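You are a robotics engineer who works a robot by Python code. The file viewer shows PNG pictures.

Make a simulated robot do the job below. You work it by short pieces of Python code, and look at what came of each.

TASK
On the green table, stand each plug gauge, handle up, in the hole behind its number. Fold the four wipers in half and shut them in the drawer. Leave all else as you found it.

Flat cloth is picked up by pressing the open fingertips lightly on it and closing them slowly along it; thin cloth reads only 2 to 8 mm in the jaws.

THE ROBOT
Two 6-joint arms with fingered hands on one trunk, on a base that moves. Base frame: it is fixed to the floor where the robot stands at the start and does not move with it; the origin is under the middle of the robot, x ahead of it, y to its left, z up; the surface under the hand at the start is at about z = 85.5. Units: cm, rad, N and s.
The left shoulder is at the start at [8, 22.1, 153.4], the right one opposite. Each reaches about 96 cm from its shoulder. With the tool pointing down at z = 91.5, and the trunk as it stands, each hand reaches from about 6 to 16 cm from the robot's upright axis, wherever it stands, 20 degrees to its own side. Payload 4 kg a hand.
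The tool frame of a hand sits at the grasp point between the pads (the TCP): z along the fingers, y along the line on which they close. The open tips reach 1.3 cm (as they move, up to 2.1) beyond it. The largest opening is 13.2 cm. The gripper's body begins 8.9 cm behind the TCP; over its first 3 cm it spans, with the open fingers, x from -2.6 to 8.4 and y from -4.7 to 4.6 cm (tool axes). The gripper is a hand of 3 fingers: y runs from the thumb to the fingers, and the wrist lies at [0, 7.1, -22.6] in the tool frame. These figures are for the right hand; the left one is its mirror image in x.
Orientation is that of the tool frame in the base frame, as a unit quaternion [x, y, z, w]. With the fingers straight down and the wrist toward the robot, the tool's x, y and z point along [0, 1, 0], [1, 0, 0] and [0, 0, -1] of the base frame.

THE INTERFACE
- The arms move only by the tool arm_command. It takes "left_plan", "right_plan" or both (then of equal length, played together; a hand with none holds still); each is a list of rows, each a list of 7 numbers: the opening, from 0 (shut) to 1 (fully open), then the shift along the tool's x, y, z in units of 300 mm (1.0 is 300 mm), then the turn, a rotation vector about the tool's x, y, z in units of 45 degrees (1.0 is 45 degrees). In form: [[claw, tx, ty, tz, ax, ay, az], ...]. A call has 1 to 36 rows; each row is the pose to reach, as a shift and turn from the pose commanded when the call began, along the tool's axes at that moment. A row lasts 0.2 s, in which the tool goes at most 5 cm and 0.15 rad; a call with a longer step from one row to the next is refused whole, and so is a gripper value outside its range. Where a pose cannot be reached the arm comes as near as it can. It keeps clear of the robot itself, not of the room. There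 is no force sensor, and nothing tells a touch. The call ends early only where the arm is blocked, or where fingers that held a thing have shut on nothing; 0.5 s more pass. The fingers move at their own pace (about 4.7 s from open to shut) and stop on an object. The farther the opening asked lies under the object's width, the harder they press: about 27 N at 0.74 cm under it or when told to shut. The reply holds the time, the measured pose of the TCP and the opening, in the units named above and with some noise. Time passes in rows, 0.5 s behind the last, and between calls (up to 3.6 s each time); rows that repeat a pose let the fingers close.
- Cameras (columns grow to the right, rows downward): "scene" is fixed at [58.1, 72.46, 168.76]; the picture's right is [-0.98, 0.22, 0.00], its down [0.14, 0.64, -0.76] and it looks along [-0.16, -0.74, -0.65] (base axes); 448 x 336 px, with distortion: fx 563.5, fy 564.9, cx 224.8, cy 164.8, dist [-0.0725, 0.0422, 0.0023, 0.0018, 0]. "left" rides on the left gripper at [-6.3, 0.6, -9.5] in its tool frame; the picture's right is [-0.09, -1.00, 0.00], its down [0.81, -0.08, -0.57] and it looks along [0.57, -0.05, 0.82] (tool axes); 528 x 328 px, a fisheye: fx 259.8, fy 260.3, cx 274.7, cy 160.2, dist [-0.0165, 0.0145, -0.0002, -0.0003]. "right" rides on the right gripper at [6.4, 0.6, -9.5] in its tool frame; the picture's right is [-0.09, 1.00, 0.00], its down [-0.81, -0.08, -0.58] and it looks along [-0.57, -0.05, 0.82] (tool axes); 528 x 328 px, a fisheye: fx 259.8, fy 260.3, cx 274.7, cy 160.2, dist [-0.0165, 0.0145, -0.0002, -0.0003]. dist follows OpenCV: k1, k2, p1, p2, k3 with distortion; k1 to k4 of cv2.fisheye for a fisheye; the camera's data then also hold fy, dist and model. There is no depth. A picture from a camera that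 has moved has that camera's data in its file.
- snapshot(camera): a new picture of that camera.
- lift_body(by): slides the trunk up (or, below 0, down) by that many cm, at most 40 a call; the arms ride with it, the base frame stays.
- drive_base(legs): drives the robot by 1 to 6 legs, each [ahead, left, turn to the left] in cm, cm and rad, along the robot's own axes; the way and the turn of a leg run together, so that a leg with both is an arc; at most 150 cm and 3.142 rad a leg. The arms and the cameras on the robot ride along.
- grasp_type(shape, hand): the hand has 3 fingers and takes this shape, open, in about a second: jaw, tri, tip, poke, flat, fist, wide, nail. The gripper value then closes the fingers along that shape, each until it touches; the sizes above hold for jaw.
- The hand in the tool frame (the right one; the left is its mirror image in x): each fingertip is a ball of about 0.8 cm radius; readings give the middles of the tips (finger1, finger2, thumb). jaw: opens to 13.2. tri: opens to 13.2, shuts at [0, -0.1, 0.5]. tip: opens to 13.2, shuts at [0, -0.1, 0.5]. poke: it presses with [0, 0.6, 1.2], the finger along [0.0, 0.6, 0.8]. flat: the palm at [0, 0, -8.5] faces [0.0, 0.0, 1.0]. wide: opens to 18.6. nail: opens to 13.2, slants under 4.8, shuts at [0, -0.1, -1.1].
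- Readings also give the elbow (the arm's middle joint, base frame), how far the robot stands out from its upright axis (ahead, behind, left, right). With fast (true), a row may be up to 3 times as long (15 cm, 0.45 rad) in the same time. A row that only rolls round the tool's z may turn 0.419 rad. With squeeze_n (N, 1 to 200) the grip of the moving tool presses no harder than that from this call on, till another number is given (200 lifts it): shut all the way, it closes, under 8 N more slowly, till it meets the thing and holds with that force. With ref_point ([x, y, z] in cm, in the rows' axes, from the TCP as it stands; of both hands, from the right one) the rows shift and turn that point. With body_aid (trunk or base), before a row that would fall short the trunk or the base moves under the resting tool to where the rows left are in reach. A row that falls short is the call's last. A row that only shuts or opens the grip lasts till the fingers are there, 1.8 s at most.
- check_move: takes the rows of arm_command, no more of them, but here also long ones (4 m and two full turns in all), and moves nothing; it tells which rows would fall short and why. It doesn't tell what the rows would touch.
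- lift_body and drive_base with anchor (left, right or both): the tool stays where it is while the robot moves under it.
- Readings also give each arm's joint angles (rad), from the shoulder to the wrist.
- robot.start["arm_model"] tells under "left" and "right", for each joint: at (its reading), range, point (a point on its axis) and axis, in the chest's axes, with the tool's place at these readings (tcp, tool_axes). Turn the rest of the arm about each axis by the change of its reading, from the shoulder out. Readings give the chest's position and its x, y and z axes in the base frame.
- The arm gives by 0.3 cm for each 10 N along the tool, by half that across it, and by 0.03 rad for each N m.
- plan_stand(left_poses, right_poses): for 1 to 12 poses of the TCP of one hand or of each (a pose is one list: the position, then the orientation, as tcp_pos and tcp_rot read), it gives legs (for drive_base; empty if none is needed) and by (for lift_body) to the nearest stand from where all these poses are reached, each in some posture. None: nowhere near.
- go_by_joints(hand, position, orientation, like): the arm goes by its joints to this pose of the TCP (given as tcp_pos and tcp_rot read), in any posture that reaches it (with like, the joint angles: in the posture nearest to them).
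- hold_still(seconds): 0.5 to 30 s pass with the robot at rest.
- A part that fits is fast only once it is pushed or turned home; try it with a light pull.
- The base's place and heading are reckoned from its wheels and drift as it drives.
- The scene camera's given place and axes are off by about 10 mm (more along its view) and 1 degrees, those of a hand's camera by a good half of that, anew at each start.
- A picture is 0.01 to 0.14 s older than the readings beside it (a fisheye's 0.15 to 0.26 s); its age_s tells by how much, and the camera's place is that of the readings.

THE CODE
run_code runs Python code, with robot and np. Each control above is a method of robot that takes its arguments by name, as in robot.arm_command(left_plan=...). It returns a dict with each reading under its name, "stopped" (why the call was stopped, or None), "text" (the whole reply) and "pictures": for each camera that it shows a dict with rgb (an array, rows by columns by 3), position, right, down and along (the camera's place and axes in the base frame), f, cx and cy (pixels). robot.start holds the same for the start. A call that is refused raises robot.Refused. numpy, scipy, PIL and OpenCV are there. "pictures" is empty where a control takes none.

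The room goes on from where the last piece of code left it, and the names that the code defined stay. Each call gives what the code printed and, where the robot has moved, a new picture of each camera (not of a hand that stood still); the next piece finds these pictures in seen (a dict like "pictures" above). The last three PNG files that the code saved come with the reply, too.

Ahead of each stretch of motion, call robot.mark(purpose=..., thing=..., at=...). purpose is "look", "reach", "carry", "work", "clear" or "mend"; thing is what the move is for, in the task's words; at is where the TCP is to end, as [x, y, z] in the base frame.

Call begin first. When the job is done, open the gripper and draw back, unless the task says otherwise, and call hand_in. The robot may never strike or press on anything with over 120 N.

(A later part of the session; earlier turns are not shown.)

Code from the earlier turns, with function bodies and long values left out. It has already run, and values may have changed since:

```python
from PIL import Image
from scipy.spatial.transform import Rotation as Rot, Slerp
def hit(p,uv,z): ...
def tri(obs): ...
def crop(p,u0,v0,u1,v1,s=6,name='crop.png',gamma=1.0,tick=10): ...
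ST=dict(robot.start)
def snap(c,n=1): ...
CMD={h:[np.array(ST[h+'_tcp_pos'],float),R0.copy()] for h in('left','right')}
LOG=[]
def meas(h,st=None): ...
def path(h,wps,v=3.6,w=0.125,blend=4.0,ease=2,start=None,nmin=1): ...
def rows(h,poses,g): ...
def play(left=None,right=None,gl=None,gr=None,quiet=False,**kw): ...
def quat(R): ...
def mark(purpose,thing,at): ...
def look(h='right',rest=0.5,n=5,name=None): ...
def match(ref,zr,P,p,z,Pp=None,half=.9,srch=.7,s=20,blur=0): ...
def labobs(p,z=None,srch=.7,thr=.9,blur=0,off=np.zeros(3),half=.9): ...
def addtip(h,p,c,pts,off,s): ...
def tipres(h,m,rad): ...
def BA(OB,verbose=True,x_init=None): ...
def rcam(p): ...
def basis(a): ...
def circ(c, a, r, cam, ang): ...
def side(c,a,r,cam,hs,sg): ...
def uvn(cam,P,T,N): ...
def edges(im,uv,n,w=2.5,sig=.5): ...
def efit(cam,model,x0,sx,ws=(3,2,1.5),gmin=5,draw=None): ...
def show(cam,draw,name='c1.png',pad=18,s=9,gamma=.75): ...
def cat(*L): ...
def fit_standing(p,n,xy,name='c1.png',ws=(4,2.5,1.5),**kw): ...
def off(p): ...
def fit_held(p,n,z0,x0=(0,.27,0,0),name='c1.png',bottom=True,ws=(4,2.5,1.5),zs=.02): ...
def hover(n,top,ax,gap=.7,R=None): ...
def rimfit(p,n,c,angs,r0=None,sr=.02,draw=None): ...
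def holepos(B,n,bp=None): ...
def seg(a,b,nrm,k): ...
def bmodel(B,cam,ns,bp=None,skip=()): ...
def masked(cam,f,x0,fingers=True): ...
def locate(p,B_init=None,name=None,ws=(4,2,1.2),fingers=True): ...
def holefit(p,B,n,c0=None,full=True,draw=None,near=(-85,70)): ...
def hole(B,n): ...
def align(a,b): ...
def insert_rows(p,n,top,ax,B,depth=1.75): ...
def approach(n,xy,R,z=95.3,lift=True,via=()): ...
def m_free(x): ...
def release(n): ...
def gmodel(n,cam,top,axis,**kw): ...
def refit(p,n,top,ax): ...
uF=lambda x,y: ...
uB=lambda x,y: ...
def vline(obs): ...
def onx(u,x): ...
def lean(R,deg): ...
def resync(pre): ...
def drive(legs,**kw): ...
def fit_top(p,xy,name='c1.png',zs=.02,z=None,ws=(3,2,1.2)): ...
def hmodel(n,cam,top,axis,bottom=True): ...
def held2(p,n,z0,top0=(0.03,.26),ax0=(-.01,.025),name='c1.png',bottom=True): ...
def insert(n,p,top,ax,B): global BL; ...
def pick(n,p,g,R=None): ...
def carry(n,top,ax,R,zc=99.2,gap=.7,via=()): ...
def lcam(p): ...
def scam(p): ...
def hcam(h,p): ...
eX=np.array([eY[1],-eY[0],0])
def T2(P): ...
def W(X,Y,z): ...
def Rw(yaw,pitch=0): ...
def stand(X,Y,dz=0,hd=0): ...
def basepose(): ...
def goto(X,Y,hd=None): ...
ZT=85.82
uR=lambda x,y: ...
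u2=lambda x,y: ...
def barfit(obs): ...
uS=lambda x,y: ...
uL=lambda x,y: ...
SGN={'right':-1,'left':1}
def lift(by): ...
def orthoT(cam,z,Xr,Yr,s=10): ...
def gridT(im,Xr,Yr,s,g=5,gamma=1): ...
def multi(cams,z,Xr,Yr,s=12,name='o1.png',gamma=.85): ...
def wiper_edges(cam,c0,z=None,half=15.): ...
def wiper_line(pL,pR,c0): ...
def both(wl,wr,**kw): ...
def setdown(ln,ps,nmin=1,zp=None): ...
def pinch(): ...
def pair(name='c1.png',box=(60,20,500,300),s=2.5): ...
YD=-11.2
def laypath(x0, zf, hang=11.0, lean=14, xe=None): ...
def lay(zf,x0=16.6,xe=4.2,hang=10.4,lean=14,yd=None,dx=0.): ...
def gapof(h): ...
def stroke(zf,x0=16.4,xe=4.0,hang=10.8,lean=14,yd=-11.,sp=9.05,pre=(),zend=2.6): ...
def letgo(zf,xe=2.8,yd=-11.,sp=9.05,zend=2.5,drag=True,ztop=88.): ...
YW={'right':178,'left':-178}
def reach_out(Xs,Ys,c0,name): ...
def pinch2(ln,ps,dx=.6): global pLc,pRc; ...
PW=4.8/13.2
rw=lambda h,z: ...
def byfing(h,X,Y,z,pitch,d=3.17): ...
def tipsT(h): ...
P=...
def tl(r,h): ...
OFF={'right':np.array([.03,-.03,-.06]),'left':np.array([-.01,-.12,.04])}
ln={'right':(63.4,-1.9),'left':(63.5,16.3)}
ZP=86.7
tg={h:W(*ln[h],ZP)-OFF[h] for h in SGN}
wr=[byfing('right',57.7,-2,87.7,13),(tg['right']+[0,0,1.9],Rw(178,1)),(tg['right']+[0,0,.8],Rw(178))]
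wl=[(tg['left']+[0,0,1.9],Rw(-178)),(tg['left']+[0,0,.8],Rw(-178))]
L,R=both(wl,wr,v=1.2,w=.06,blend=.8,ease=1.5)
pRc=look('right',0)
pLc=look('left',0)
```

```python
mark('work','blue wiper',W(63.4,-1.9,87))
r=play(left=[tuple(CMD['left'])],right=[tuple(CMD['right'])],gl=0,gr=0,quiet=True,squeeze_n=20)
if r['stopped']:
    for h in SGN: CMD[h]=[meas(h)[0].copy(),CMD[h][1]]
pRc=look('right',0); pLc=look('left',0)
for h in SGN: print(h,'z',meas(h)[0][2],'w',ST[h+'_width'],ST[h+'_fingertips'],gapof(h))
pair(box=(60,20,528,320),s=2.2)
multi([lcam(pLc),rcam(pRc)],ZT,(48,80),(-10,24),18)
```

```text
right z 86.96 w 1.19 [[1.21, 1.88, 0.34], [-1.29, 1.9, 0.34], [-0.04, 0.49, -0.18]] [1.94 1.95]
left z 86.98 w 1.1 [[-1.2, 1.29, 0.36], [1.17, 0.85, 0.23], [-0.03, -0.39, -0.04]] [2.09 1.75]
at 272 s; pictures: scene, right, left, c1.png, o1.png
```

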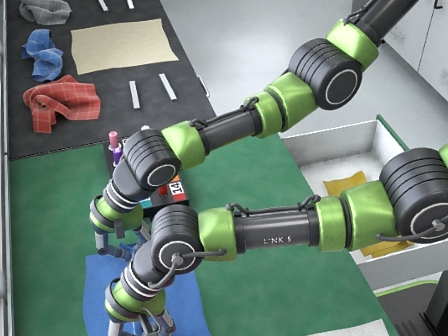

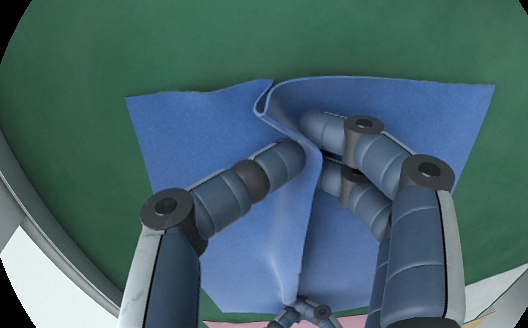

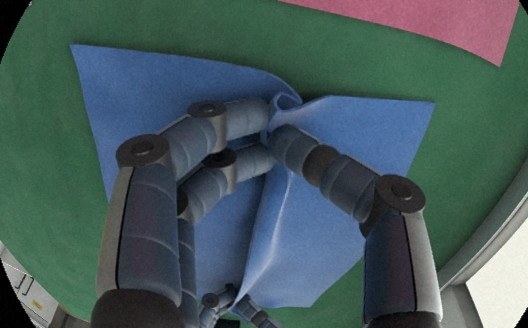

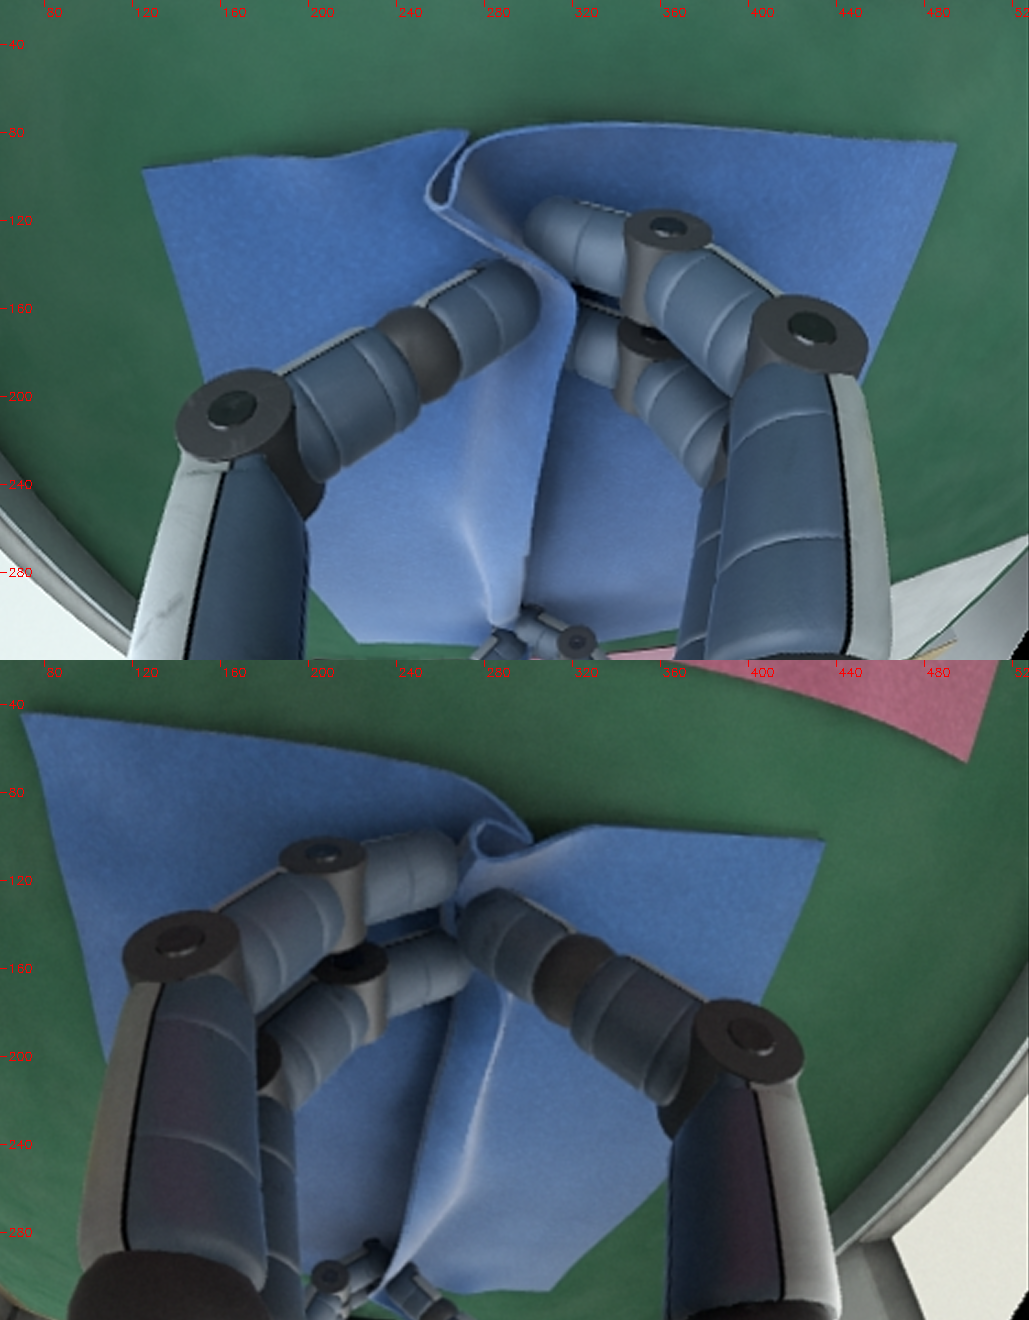

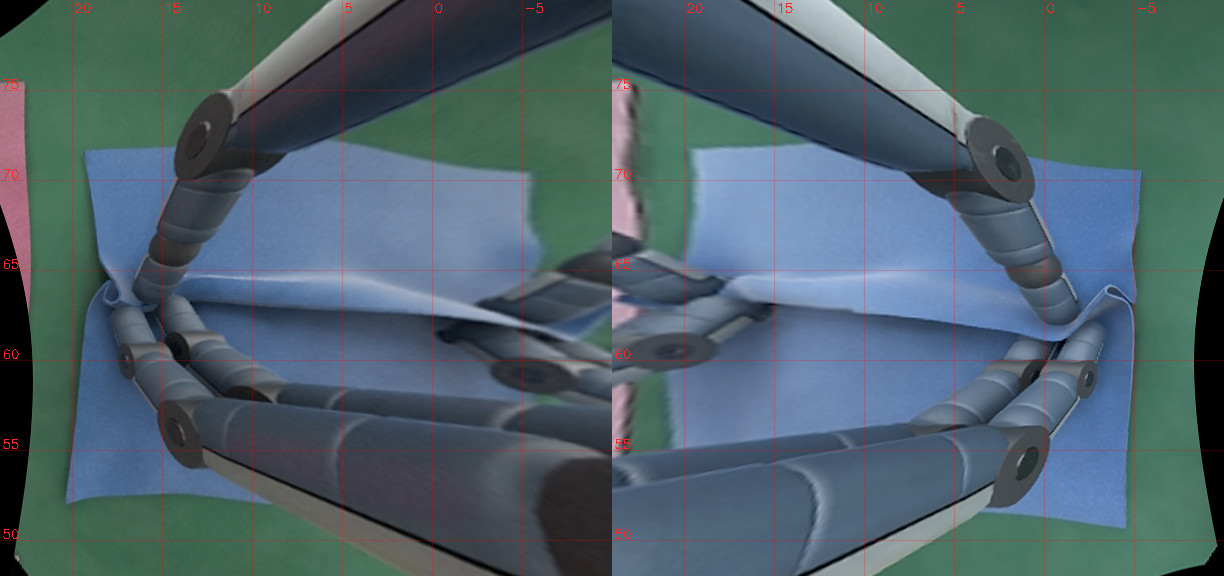

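```python
pLc=look('left',0,n=10); pRc=look('right',0,n=10)
def br(a,g=.7): return (255*(np.asarray(a)/255.)**g).astype(np.uint8)
a=br(crop(pLc,220,70,340,210,7,None,tick=20)); b=crop(pRc,240,70,360,210,7,None,tick=20)
Image.fromarray(np.hstack([a,b])).save('c1.png')
a=br(crop(pLc,190,260,290,328,8,None,tick=20)); b=crop(pRc,250,260,350,328,8,None,tick=20)
Image.fromarray(np.hstack([a,b])).save('c2.png')
```

```text
at 272 s; pictures: c1.png, c2.png
```

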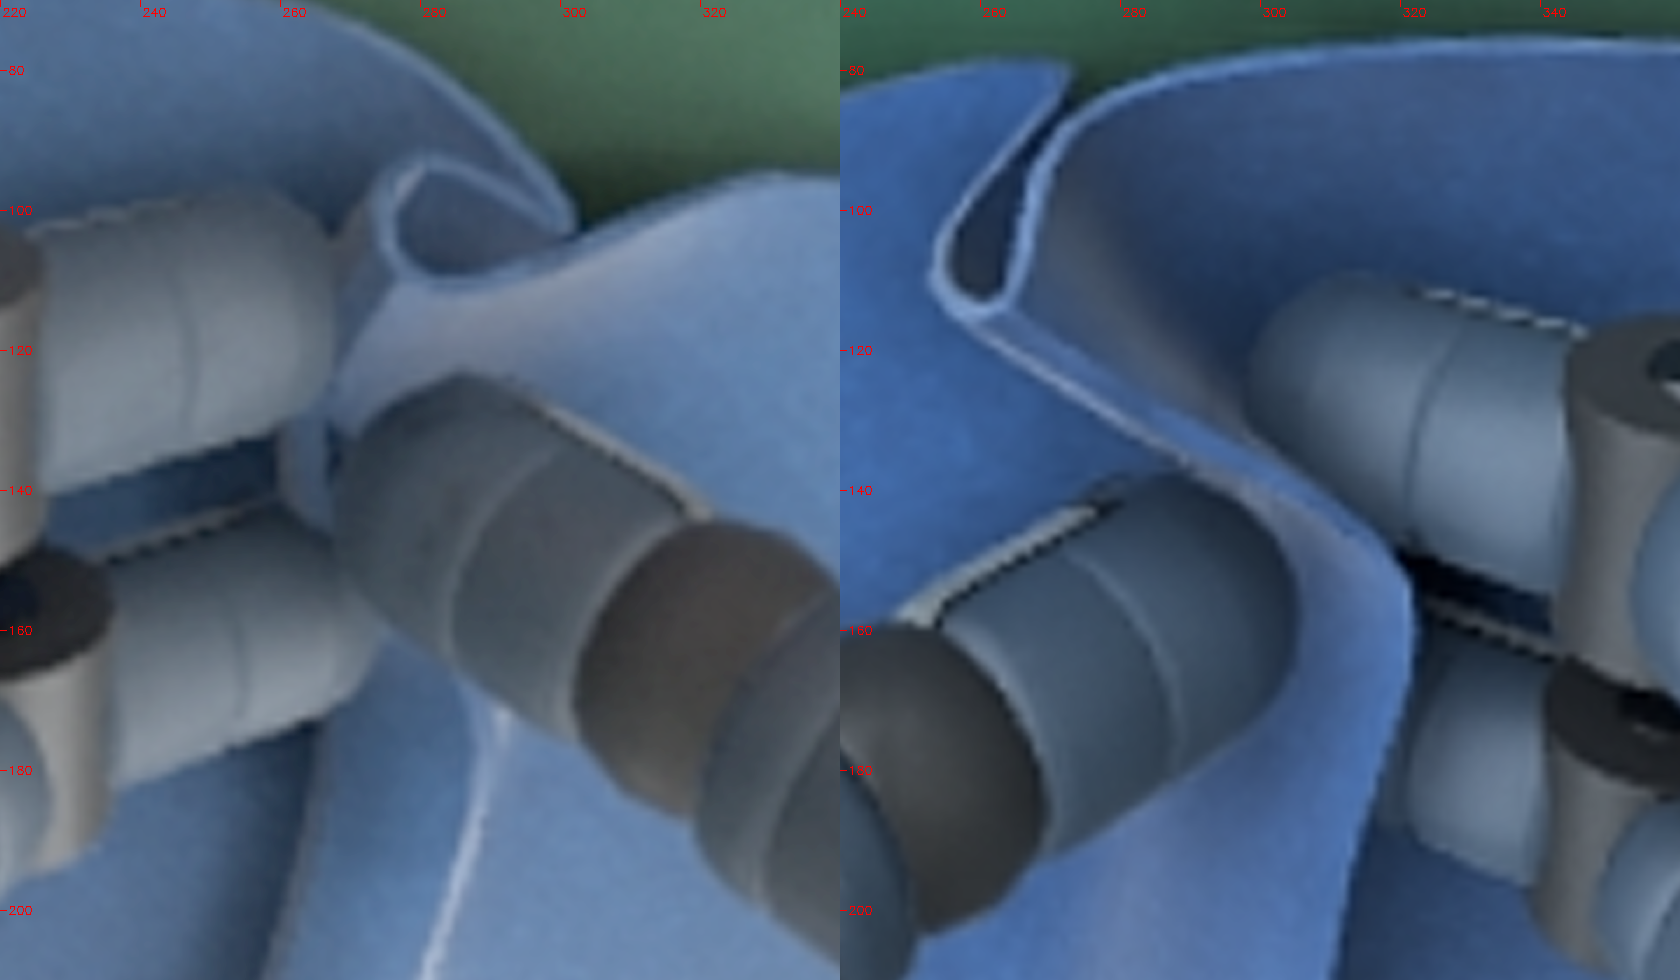

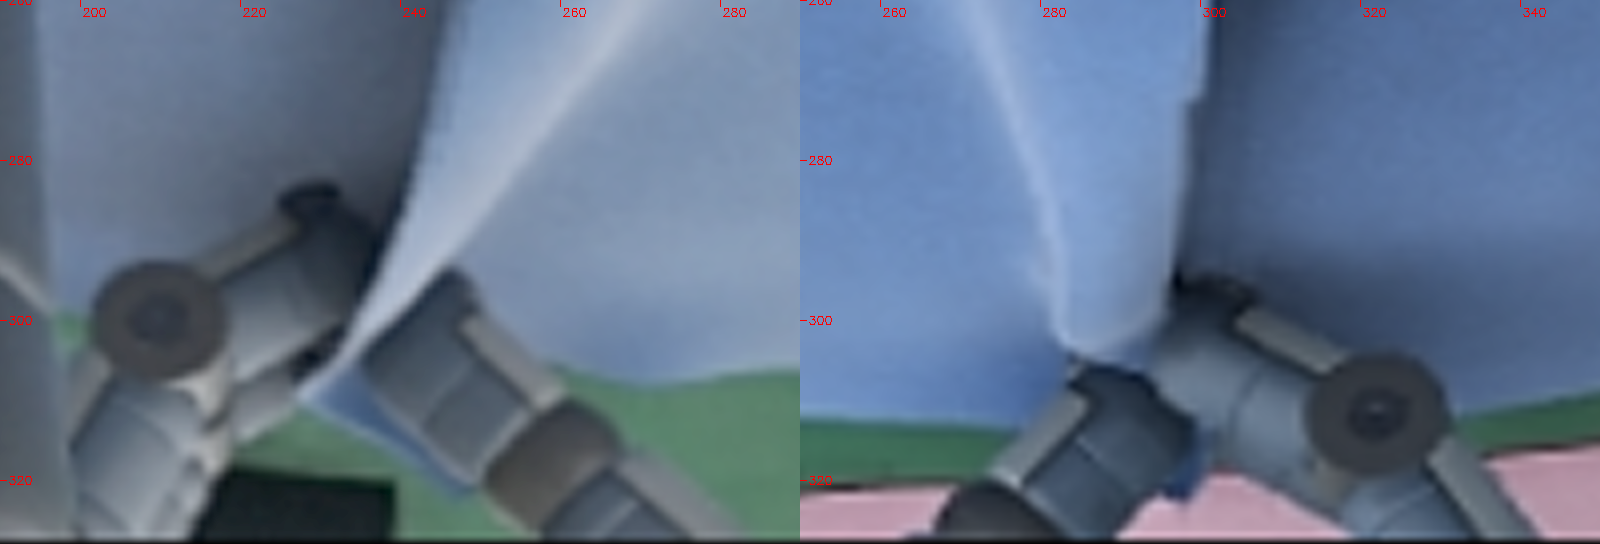

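```python
mark('carry','blue wiper',W(4,-20,75))
L,R=both([(W(63.5,16.3,92),Rw(-178))],[(W(63.2,-1.9,92),Rw(178))],v=1.0,ease=2)
r=play(left=L,right=R,gl=0,gr=0,quiet=True)
pRc=look('right',0); pLc=look('left',0)
for h in SGN: print(h,'z',meas(h)[0][2],'w',ST[h+'_width'],ST[h+'_fingertips'],gapof(h))
pair(box=(60,20,528,328),s=2.2)
a=br(crop(pLc,220,70,340,210,7,None,tick=20)); b=crop(pRc,220,70,340,210,7,None,tick=20)
Image.fromarray(np.hstack([a,b])).save('c2.png')
```

```text
right z 91.94 w 0.59 [[1.21, 1.82, 0.59], [-1.16, 1.89, 0.4], [0.02, 0.6, -0.1]] [1.84 1.82]
left z 92.02 w 0.86 [[-1.18, 1.16, 0.38], [1.2, 0.8, 0.35], [-0.03, -0.39, -0.04]] [1.98 1.76]
at 274 s; pictures: scene, right, left, c1.png, c2.png
```

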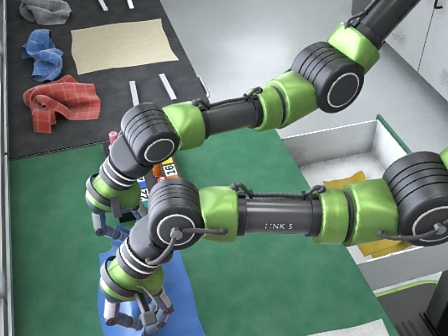

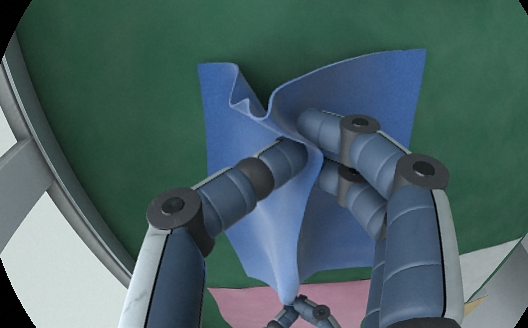

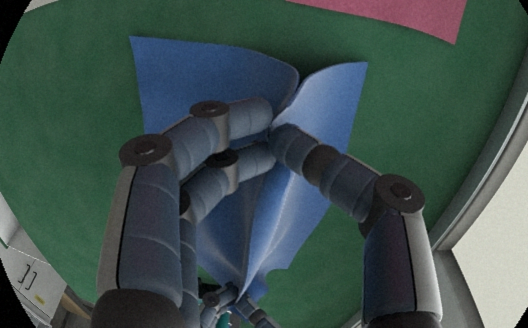

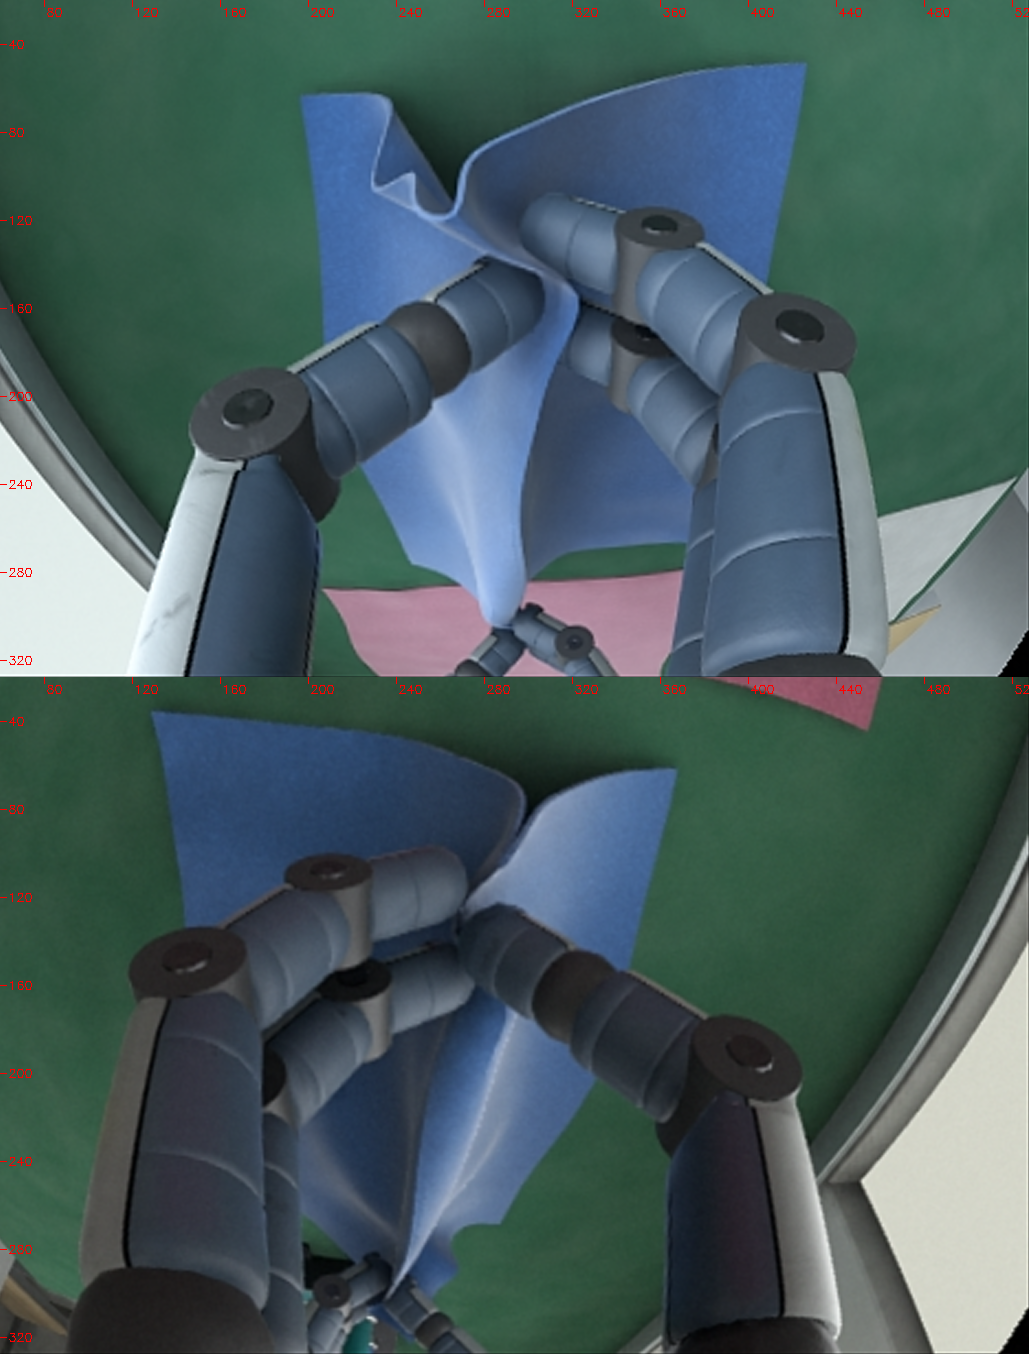

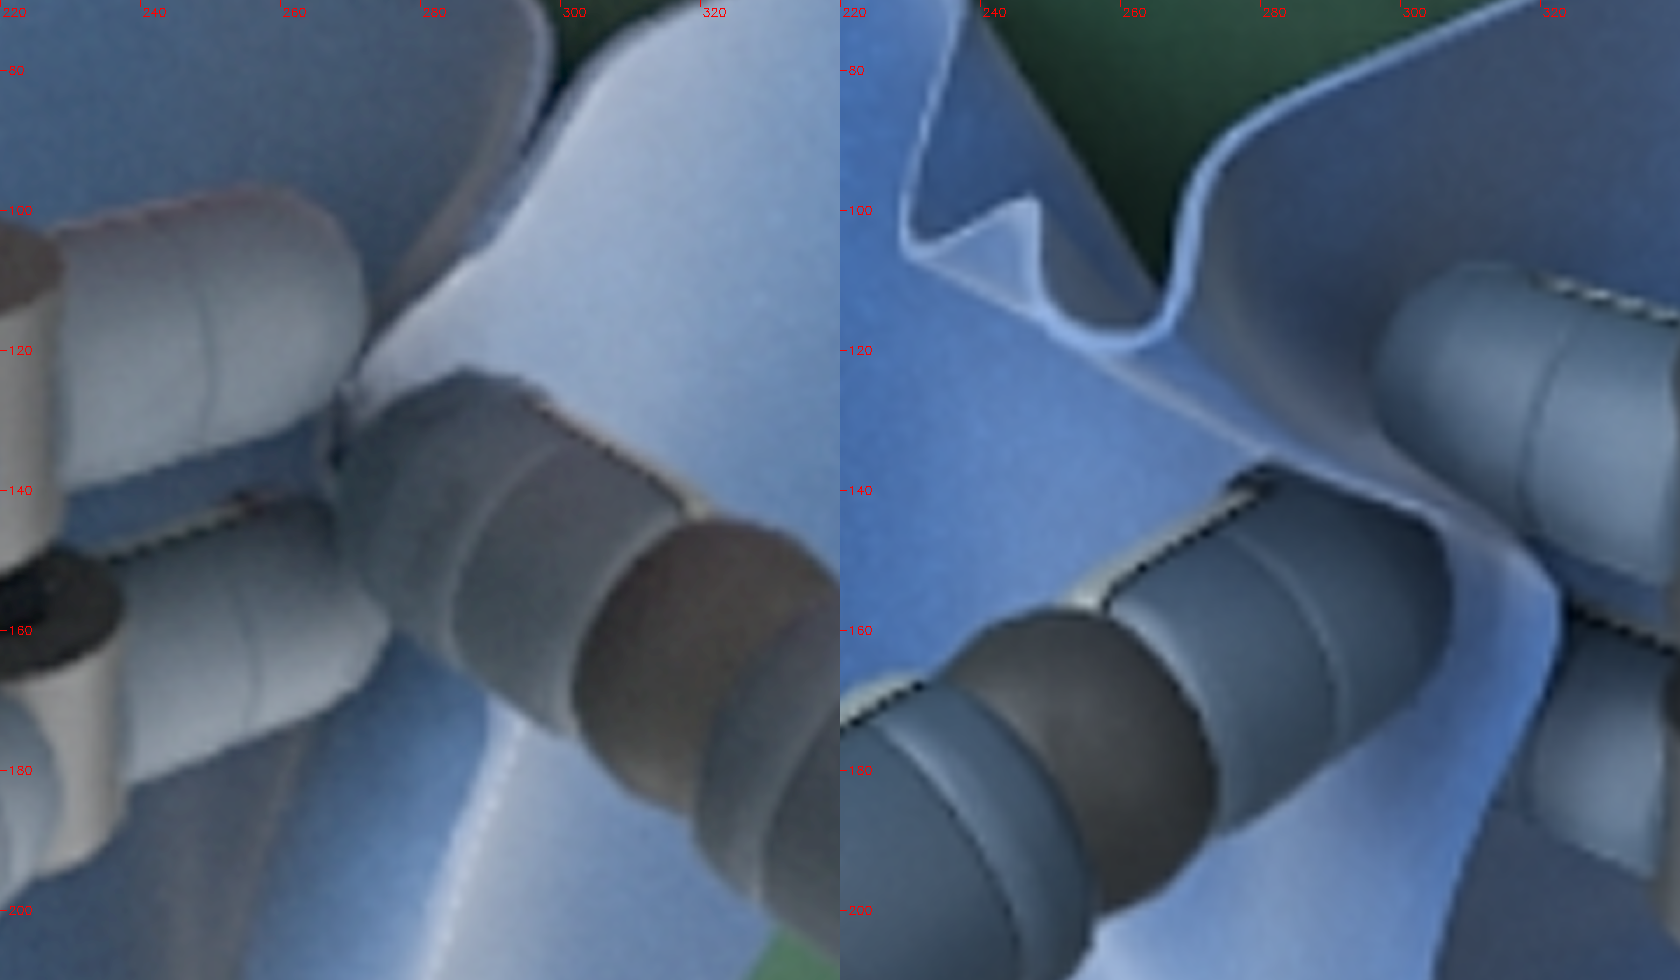

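```python
DX={'right':.8,'left':0.}
ws={h:[(W(63.2+DX[h]*.3,7.2+SGN[h]*9.05,99.),Rw(YW[h])),(W(58+DX[h],7.2+SGN[h]*9.0,100.5),Rw(YW[h])),(W(47+DX[h],7.2+SGN[h]*9.0,100.5),Rw(YW[h]))] for h in SGN}
L,R=both(ws['left'],ws['right'],v=1.9,blend=3,ease=2)
ck=robot.check_move(left_plan=rows('left',L,0),right_plan=rows('right',R,0))['text']; print(len(L),ck)
if 'short' not in ck:
    r=play(left=L,right=R,gl=0,gr=0,quiet=True)
    for h in SGN: print(h,ST[h+'_width'],ST[h+'_fingertips'],gapof(h))
    if not r['stopped'] and gapof('left')[0]>1.8:
        r=goto(-32,YD+.7)
    pRc=look('right',0); pLc=look('left',0)
    for h in SGN: print(h,T2(meas(h)[0]),ST[h+'_width'],ST[h+'_fingertips'],gapof(h))
    pair(box=(60,20,528,328),s=2.2)
```

```text
15 every row is in reach
left fingertips at the last pose, as now bent (base frame): [[43.9, 21.4, 100.2], [44.6, 19.0, 100.1], [45.6, 20.4, 100.5]]
right fingertips at the last pose, as now bent (base frame): [[46.0, 1.2, 99.9], [45.8, 3.6, 100.0], [47.2, 2.5, 100.5]]
right 0.59 [[1.21, 1.82, 0.59], [-1.16, 1.89, 0.4], [0.02, 0.6, -0.1]] [1.84 1.82]
left 0.86 [[-1.18, 1.16, 0.38], [1.2, 0.8, 0.35], [-0.03, -0.39, -0.04]] [1.98 1.76]
leg [-19.15 -17.33] -0.17088792363833694
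left [ 28.27   1.42 100.49] dcmd [-0.09 -0.21  0.01] rot [0.16 0.01 0.45] w 0.86 q [-0.293, 0.365, 0.0, 1.847, -0.215, -1.538, -2.878]
right [ 30.88 -16.46 100.42] dcmd [ 0.01 -0.22 -0.04] rot [0.16 0.   0.4 ] w 0.59 q [-0.281, 0.38, 0.0, 1.819, -0.197, -1.524, -2.889]
t 280.3 chest [-30.2, -13.4, 139.51] base [-30.16, -13.75, 0.1] out [66.0, 29.0, 31.0, 31.0]
right [ 29.19 -19.3  100.42] 0.59 [[1.21, 1.82, 0.59], [-1.16, 1.89, 0.4], [0.02, 0.6, -0.1]] [1.84 1.82]
left [ 28.28  -1.25 100.49] 0.86 [[-1.18, 1.16, 0.38], [1.2, 0.8, 0.35], [-0.03, -0.39, -0.04]] [1.98 1.76]
at 281 s; pictures: scene, right, left, c1.png
```

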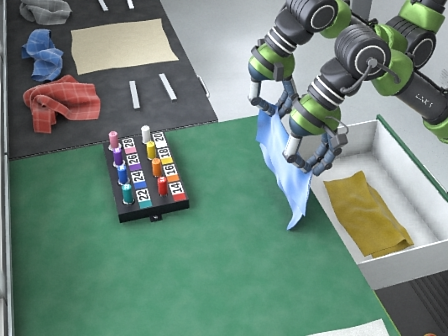

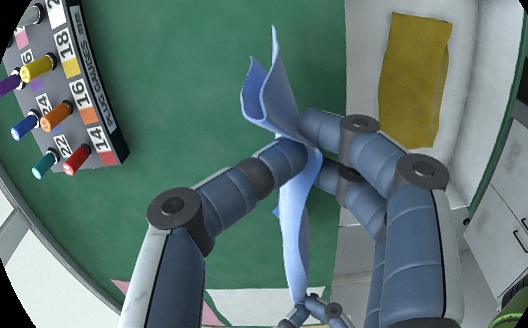

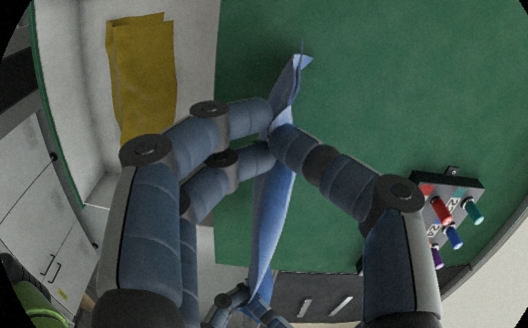

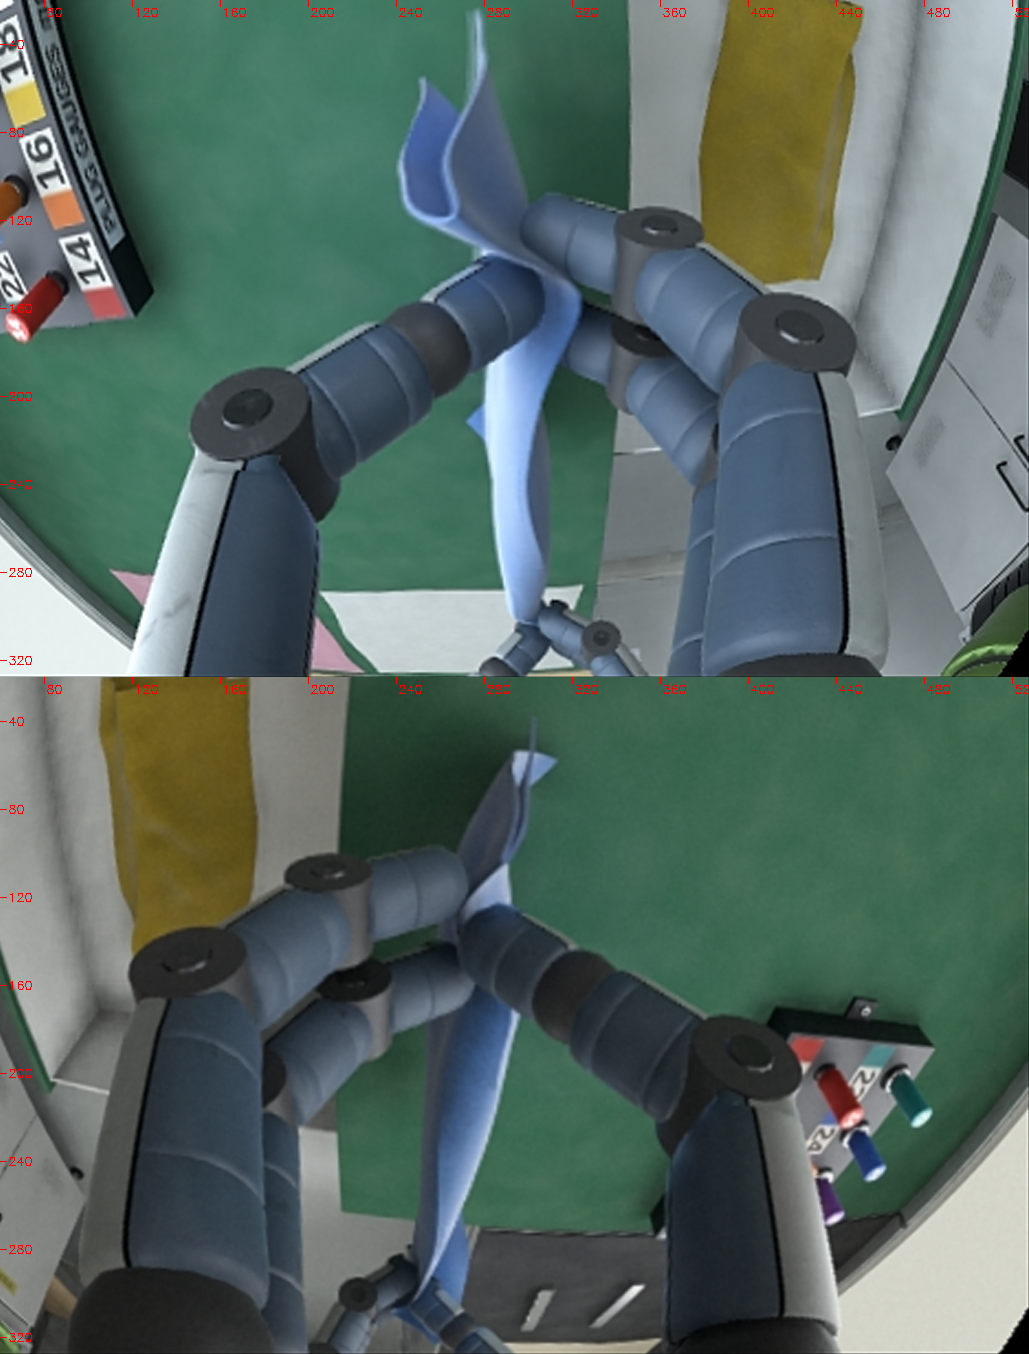

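```python
ps_,_=snap('scene',5); crop(ps_,240,90,440,290,5,'s1.png')
multi([lcam(pLc),rcam(pRc)],72.0,(-10,26),(-34,12),14)
cl,cr,cs=lcam(pLc),rcam(pRc),scam(ps_)
a=br(crop(pLc,260,25,340,125,7,None,tick=10)); b=crop(pRc,230,15,310,115,7,None,tick=10)
Image.fromarray(np.hstack([a,b])).save('c2.png')
```

```text
at 281 s; pictures: s1.png, o1.png, c2.png
```

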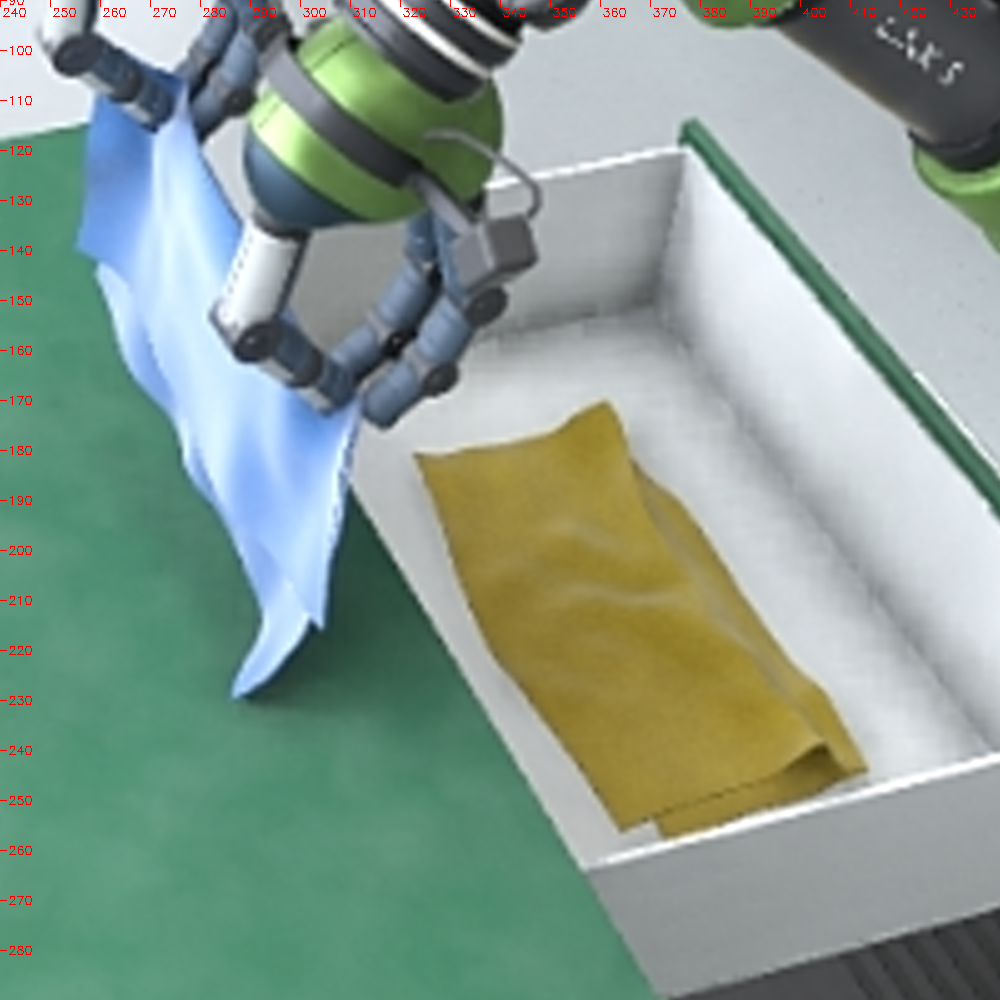

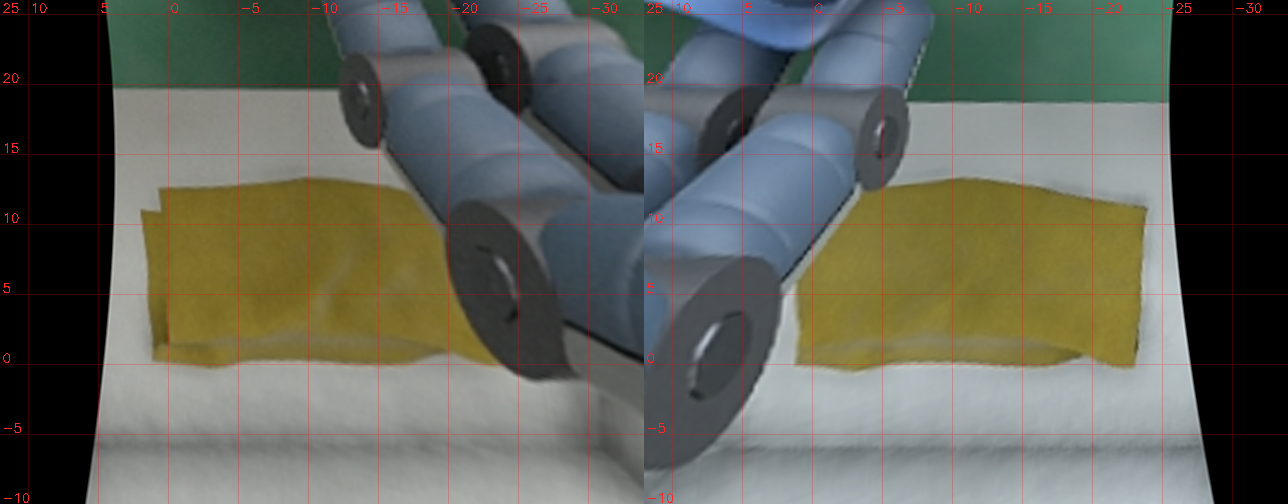

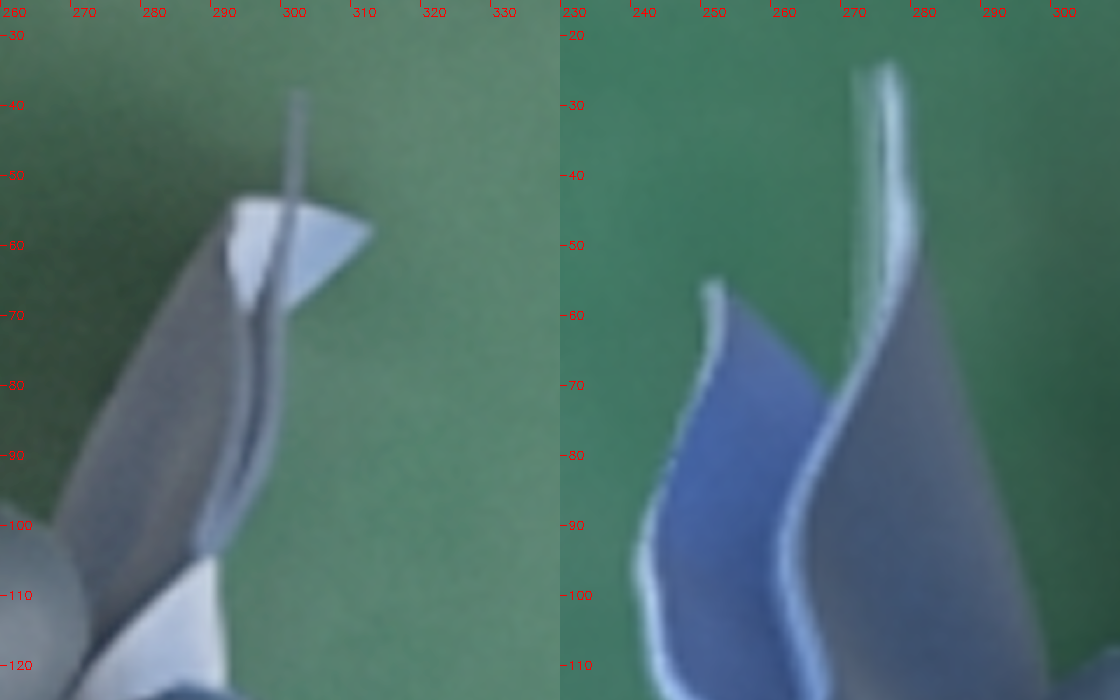

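```python
for nm,o in[('L near',[(cl,(313,58)),(cs,(286.5,229.5)),(cr,(273,211))]),('L near2',[(cl,(313,58)),(cs,(286.5,229.5))]),('L far',[(cl,(302.5,38)),(cs,(304.5,215.5))]),('R far',[(cr,(252,55)),(cs,(255.5,139))]),('L crease',[(cl,(290,104)),(cs,(309,186))])]:
    t=tri(o); print(nm,T2(t[0]),np.round(t[1],1).tolist())
```

```text
L near [31.56 -0.28 85.81] [[-1.7, -0.3], [-0.6, 0.1], [-0.3, 0.5]]
L near2 [31.6  -0.15 86.06] [[-0.7, -0.9], [-0.5, -0.3]]
L far [29.51  2.44 92.03] [[-1.0, -1.1], [-0.5, -0.2]]
R far [ 30.51 -22.08  91.54] [[0.5, 0.1], [-0.2, -0.0]]
L crease [28.51 -0.05 97.54] [[-5.1, -9.5], [-2.5, -2.0]]
at 281 s; pictures: none, as the robot has not moved
```

```python
def hp(P,h,yd=-10.6,sp=9.0): return [(W(x+DX[h],yd+SGN[h]*sp,z),Rw(YW[h],p)) for x,z,p in P]
A=[(18.5,100.3,1),(16.6,93,4),(15.9,87.6,6)]
B=[(12.3,83.4,7),(13.3,81.0,8)]
La,Ra_=both(hp(A,'left'),hp(A,'right'),v=2.0,blend=3.5,ease=2)
Lb=path('left',hp(B,'left'),v=.9,blend=1,ease=1,start=La[-1],nmin=10); Rb_=path('right',hp(B,'right'),v=.9,blend=1,ease=1,start=Ra_[-1],nmin=10)
L,R=La+Lb,Ra_+Rb_
ck=robot.check_move(left_plan=rows('left',L,0),right_plan=rows('right',R,0))['text']; print(len(L),ck)
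mark('carry','blue wiper',W(6,-19.6,75))
if 'short' not in ck:
    r=play(left=L,right=R,gl=0,gr=0,quiet=True)
    pRc=look('right',0); pLc=look('left',0)
    for h in SGN: print(h,T2(meas(h)[0]),ST[h+'_width'],ST[h+'_fingertips'],gapof(h))
    pair(box=(120,0,440,328),s=2.2)
    ps_,_=snap('scene',5); crop(ps_,240,90,440,290,5,'s1.png')
```

```text
25 every row is in reach
left fingertips at the last pose, as now bent (base frame): [[12.1, 0.4, 80.5], [12.8, -1.9, 80.5], [13.8, -0.6, 81.0]]
right fingertips at the last pose, as now bent (base frame): [[14.2, -19.8, 80.2], [14.0, -17.4, 80.3], [15.3, -18.5, 80.9]]
right [ 14.03 -19.93  81.01] 0.59 [[1.21, 1.82, 0.59], [-1.16, 1.89, 0.4], [0.02, 0.6, -0.1]] [1.84 1.82]
left [13.24 -1.9  81.04] 0.86 [[-1.18, 1.16, 0.38], [1.2, 0.8, 0.35], [-0.03, -0.39, -0.04]] [1.98 1.76]
at 288 s; pictures: scene, right, left, c1.png, s1.png
```

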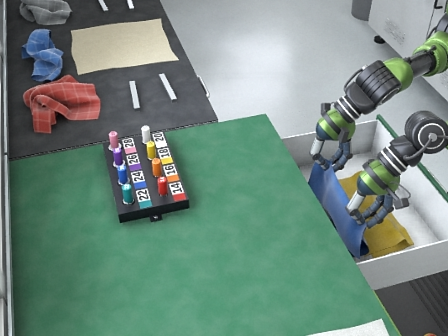

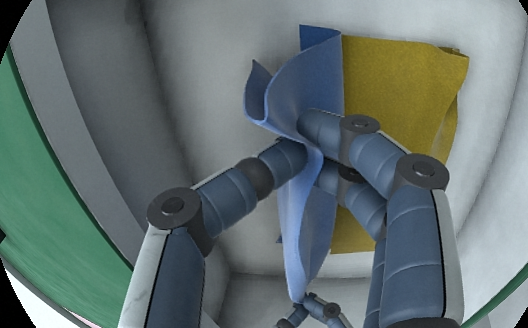

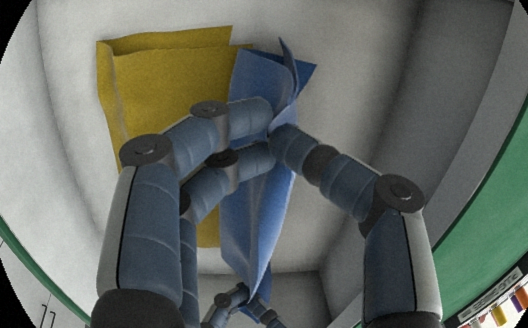

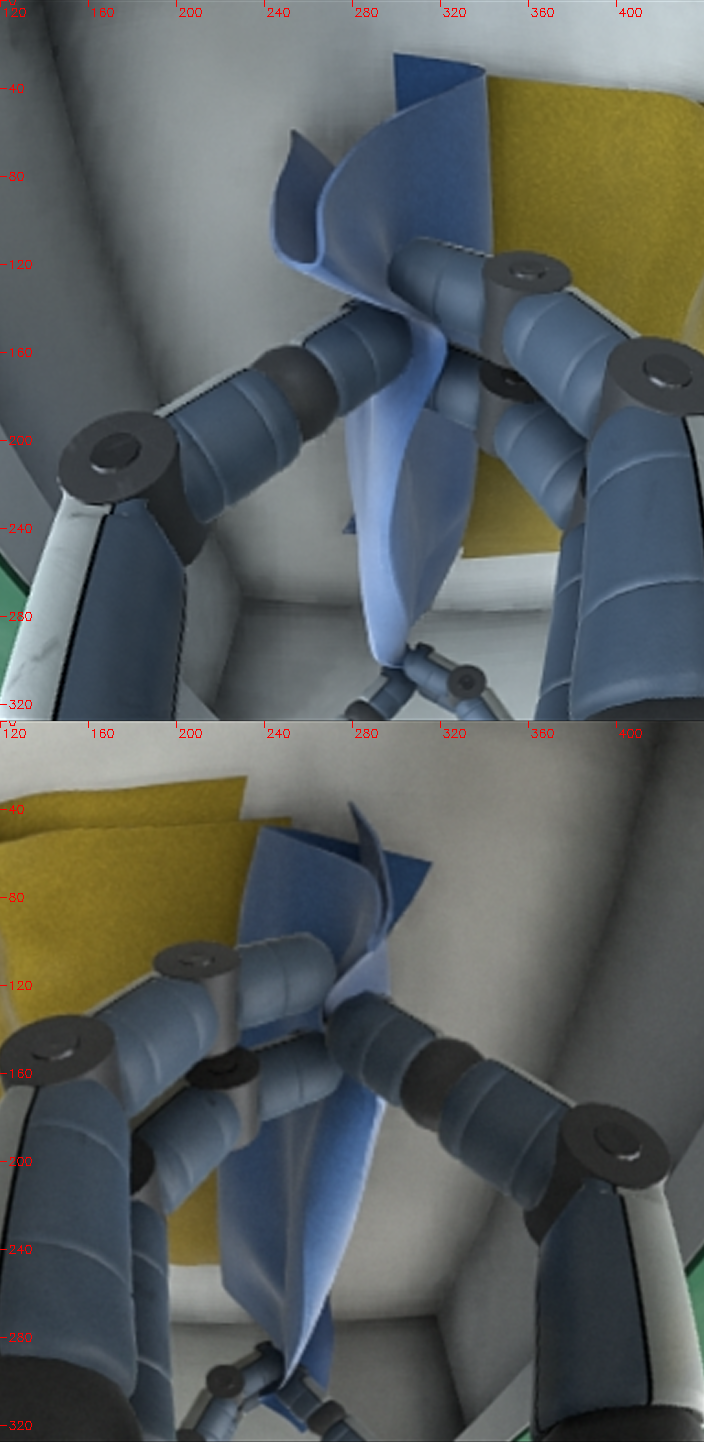

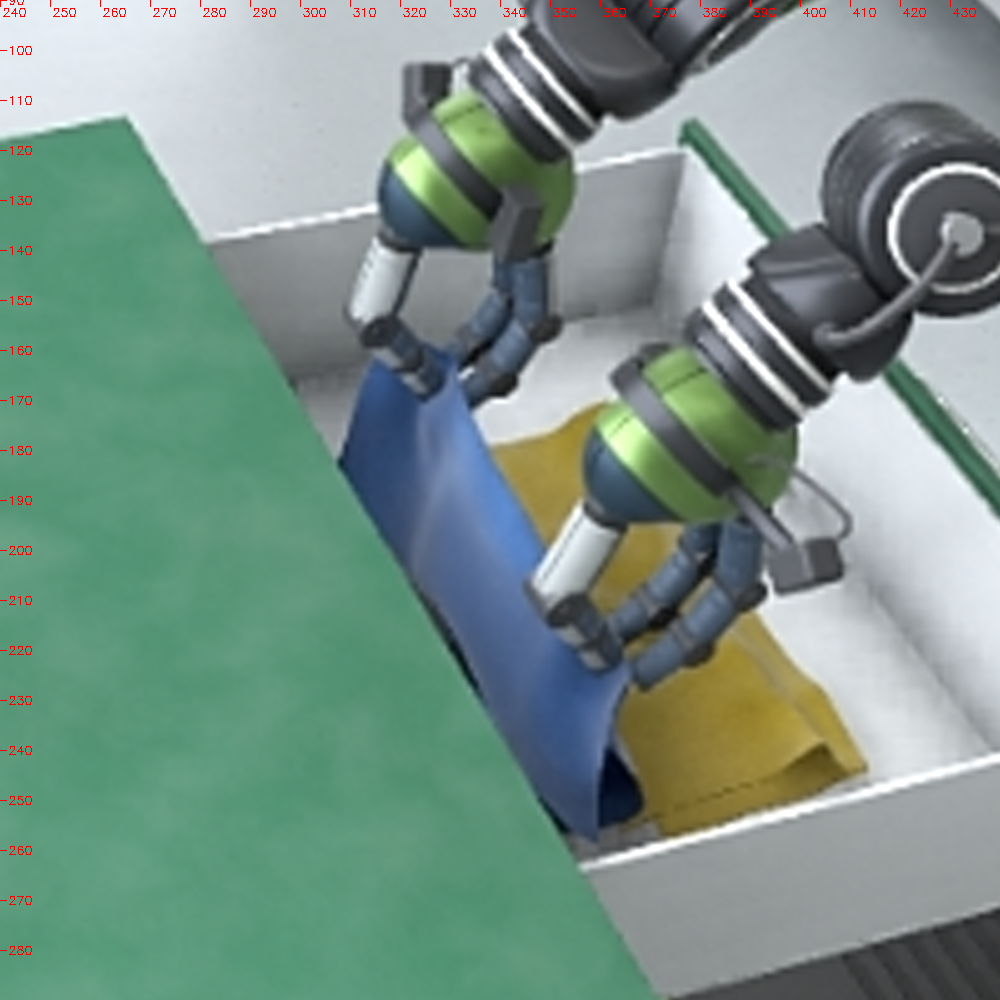

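```python
cl,cr,cs=lcam(pLc),rcam(pRc),scam(ps_)
print('R near',T2(hit(cr,(299,24.5),71.8)),'L near',T2(hit(cl,(316,64),71.8)))
for z in(72,72.6,73.2): print(z,'R far',T2(hit(cr,(253,59),z)),'L far',T2(hit(cl,(279,36.5),z)))
t=tri([(cl,(279,36.5)),(cs,(359,258))]); print(T2(t[0]),t[1])
print('bulge',T2(hit(cr,(340,32),72.8)),T2(hit(cl,(237,48),72.8)))
```

```text
R near [ 13.13 -24.57  71.8 ] L near [17.41 -0.36 71.8 ]
72 R far [ 16.69 -22.29  72.  ] L far [14.17  1.46 72.  ]
72.6 R far [ 16.54 -22.43  72.6 ] L far [14.07  1.55 72.6 ]
73.2 R far [ 16.38 -22.57  73.2 ] L far [13.96  1.64 73.2 ]
[14.06  1.55 72.77] [array([0.3, 0.5]), array([0.1, 0.1])]
bulge [ 10.38 -24.07  72.8 ] [11.22  0.49 72.8 ]
at 288 s; pictures: none, as the robot has not moved
```

```python
wl=[(W(16.2,-3.4,80.8),Rw(-178,8)),(W(16.2,-3.5,79.8),Rw(-178,8)),(W(12.9,-3.0,77.1),Rw(-178,12)),(W(9.3,-2.4,74.8),Rw(-178,14))]
wr=[(W(12.6,-21.0,81.0),Rw(175,8)),(W(12.2,-21.0,80.1),Rw(175,8)),(W(9.3,-20.6,77.3),Rw(174,12)),(W(6.2,-20.05,74.8),Rw(174,14))]
def sync(wl,wr,ns):
    """both hands through paired waypoints, ns rows for each stretch, corners smoothed"""
    out={}
    for h,w in(('left',wl),('right',wr)):
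        P=np.array([CMD[h][0]]+[p for p,_ in w]); sl=Slerp(np.r_[0,np.cumsum(ns)],Rot.from_matrix(np.array([CMD[h][1]]+[R for _,R in w])))
        T=np.r_[0,np.cumsum(ns)]; t=np.arange(0,T[-1]+2.)-.5; t=np.clip(t,0,T[-1])
        Q=np.stack([np.interp(t,T,P[:,k]) for k in range(3)],1); Q=np.vstack([Q[0],Q,Q[-1]]); Q=(Q[:-2]+2*Q[1:-1]+Q[2:])/4; Q[-1]=P[-1]
        out[h]=[(q,sl(tt).as_matrix()) for q,tt in zip(Q[1:],t[1:])]
    return out['left'],out['right']
L,R=sync(wl,wr,[4,2,5,5]); n0=len(L)
GO=3.6/13.2
L+=[L[-1]]; R+=[R[-1]]; g=[0]*n0+[GO]
L2=path('left',[(W(8.8,-2.4,79),Rw(-178,9)),(W(10,-2.,89),Rw(-178,2))],v=1.8,blend=3,ease=2,start=L[-1],nmin=10)
R2=path('right',[(W(5.8,-20.05,79),Rw(175,9)),(W(10,-20.2,89),Rw(178,2))],v=1.8,blend=3,ease=2,start=R[-1],nmin=10)
L+=L2; R+=R2
ck=robot.check_move(left_plan=rows('left',L,0),right_plan=rows('right',R,0))['text']; print(len(L),len(R),ck)
if 'short' not in ck:
    r=play(left=L[:n0],right=R[:n0],gl=0,gr=0,quiet=True)
    pRc=look('right',0); pLc=look('left',0); pair('c2.png',box=(100,0,460,328),s=2.)
    cl,cr=lcam(pLc),rcam(pRc); multi([cl,cr],72.2,(-6,24),(-32,10),15)
    for h in SGN: print(h,T2(meas(h)[0]),ST[h+'_width'],gapof(h))
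```

```text
Traceback (most recent call last):
  File "code112", line 18, in <module>
    ck=robot.check_move(left_plan=rows('left',L,0),right_plan=rows('right',R,0))['text']; print(len(L),len(R),ck)
       ~~~~~~~~~~~~~~~~^^^^^^^^^^^^^^^^^^^^^^^^^^^^^^^^^^^^^^^^^^^^^^^^^^^^^^^^^
Refused: give rows for one hand, or as many for the one as for the other
at 288 s; pictures: none, as the robot has not moved
```

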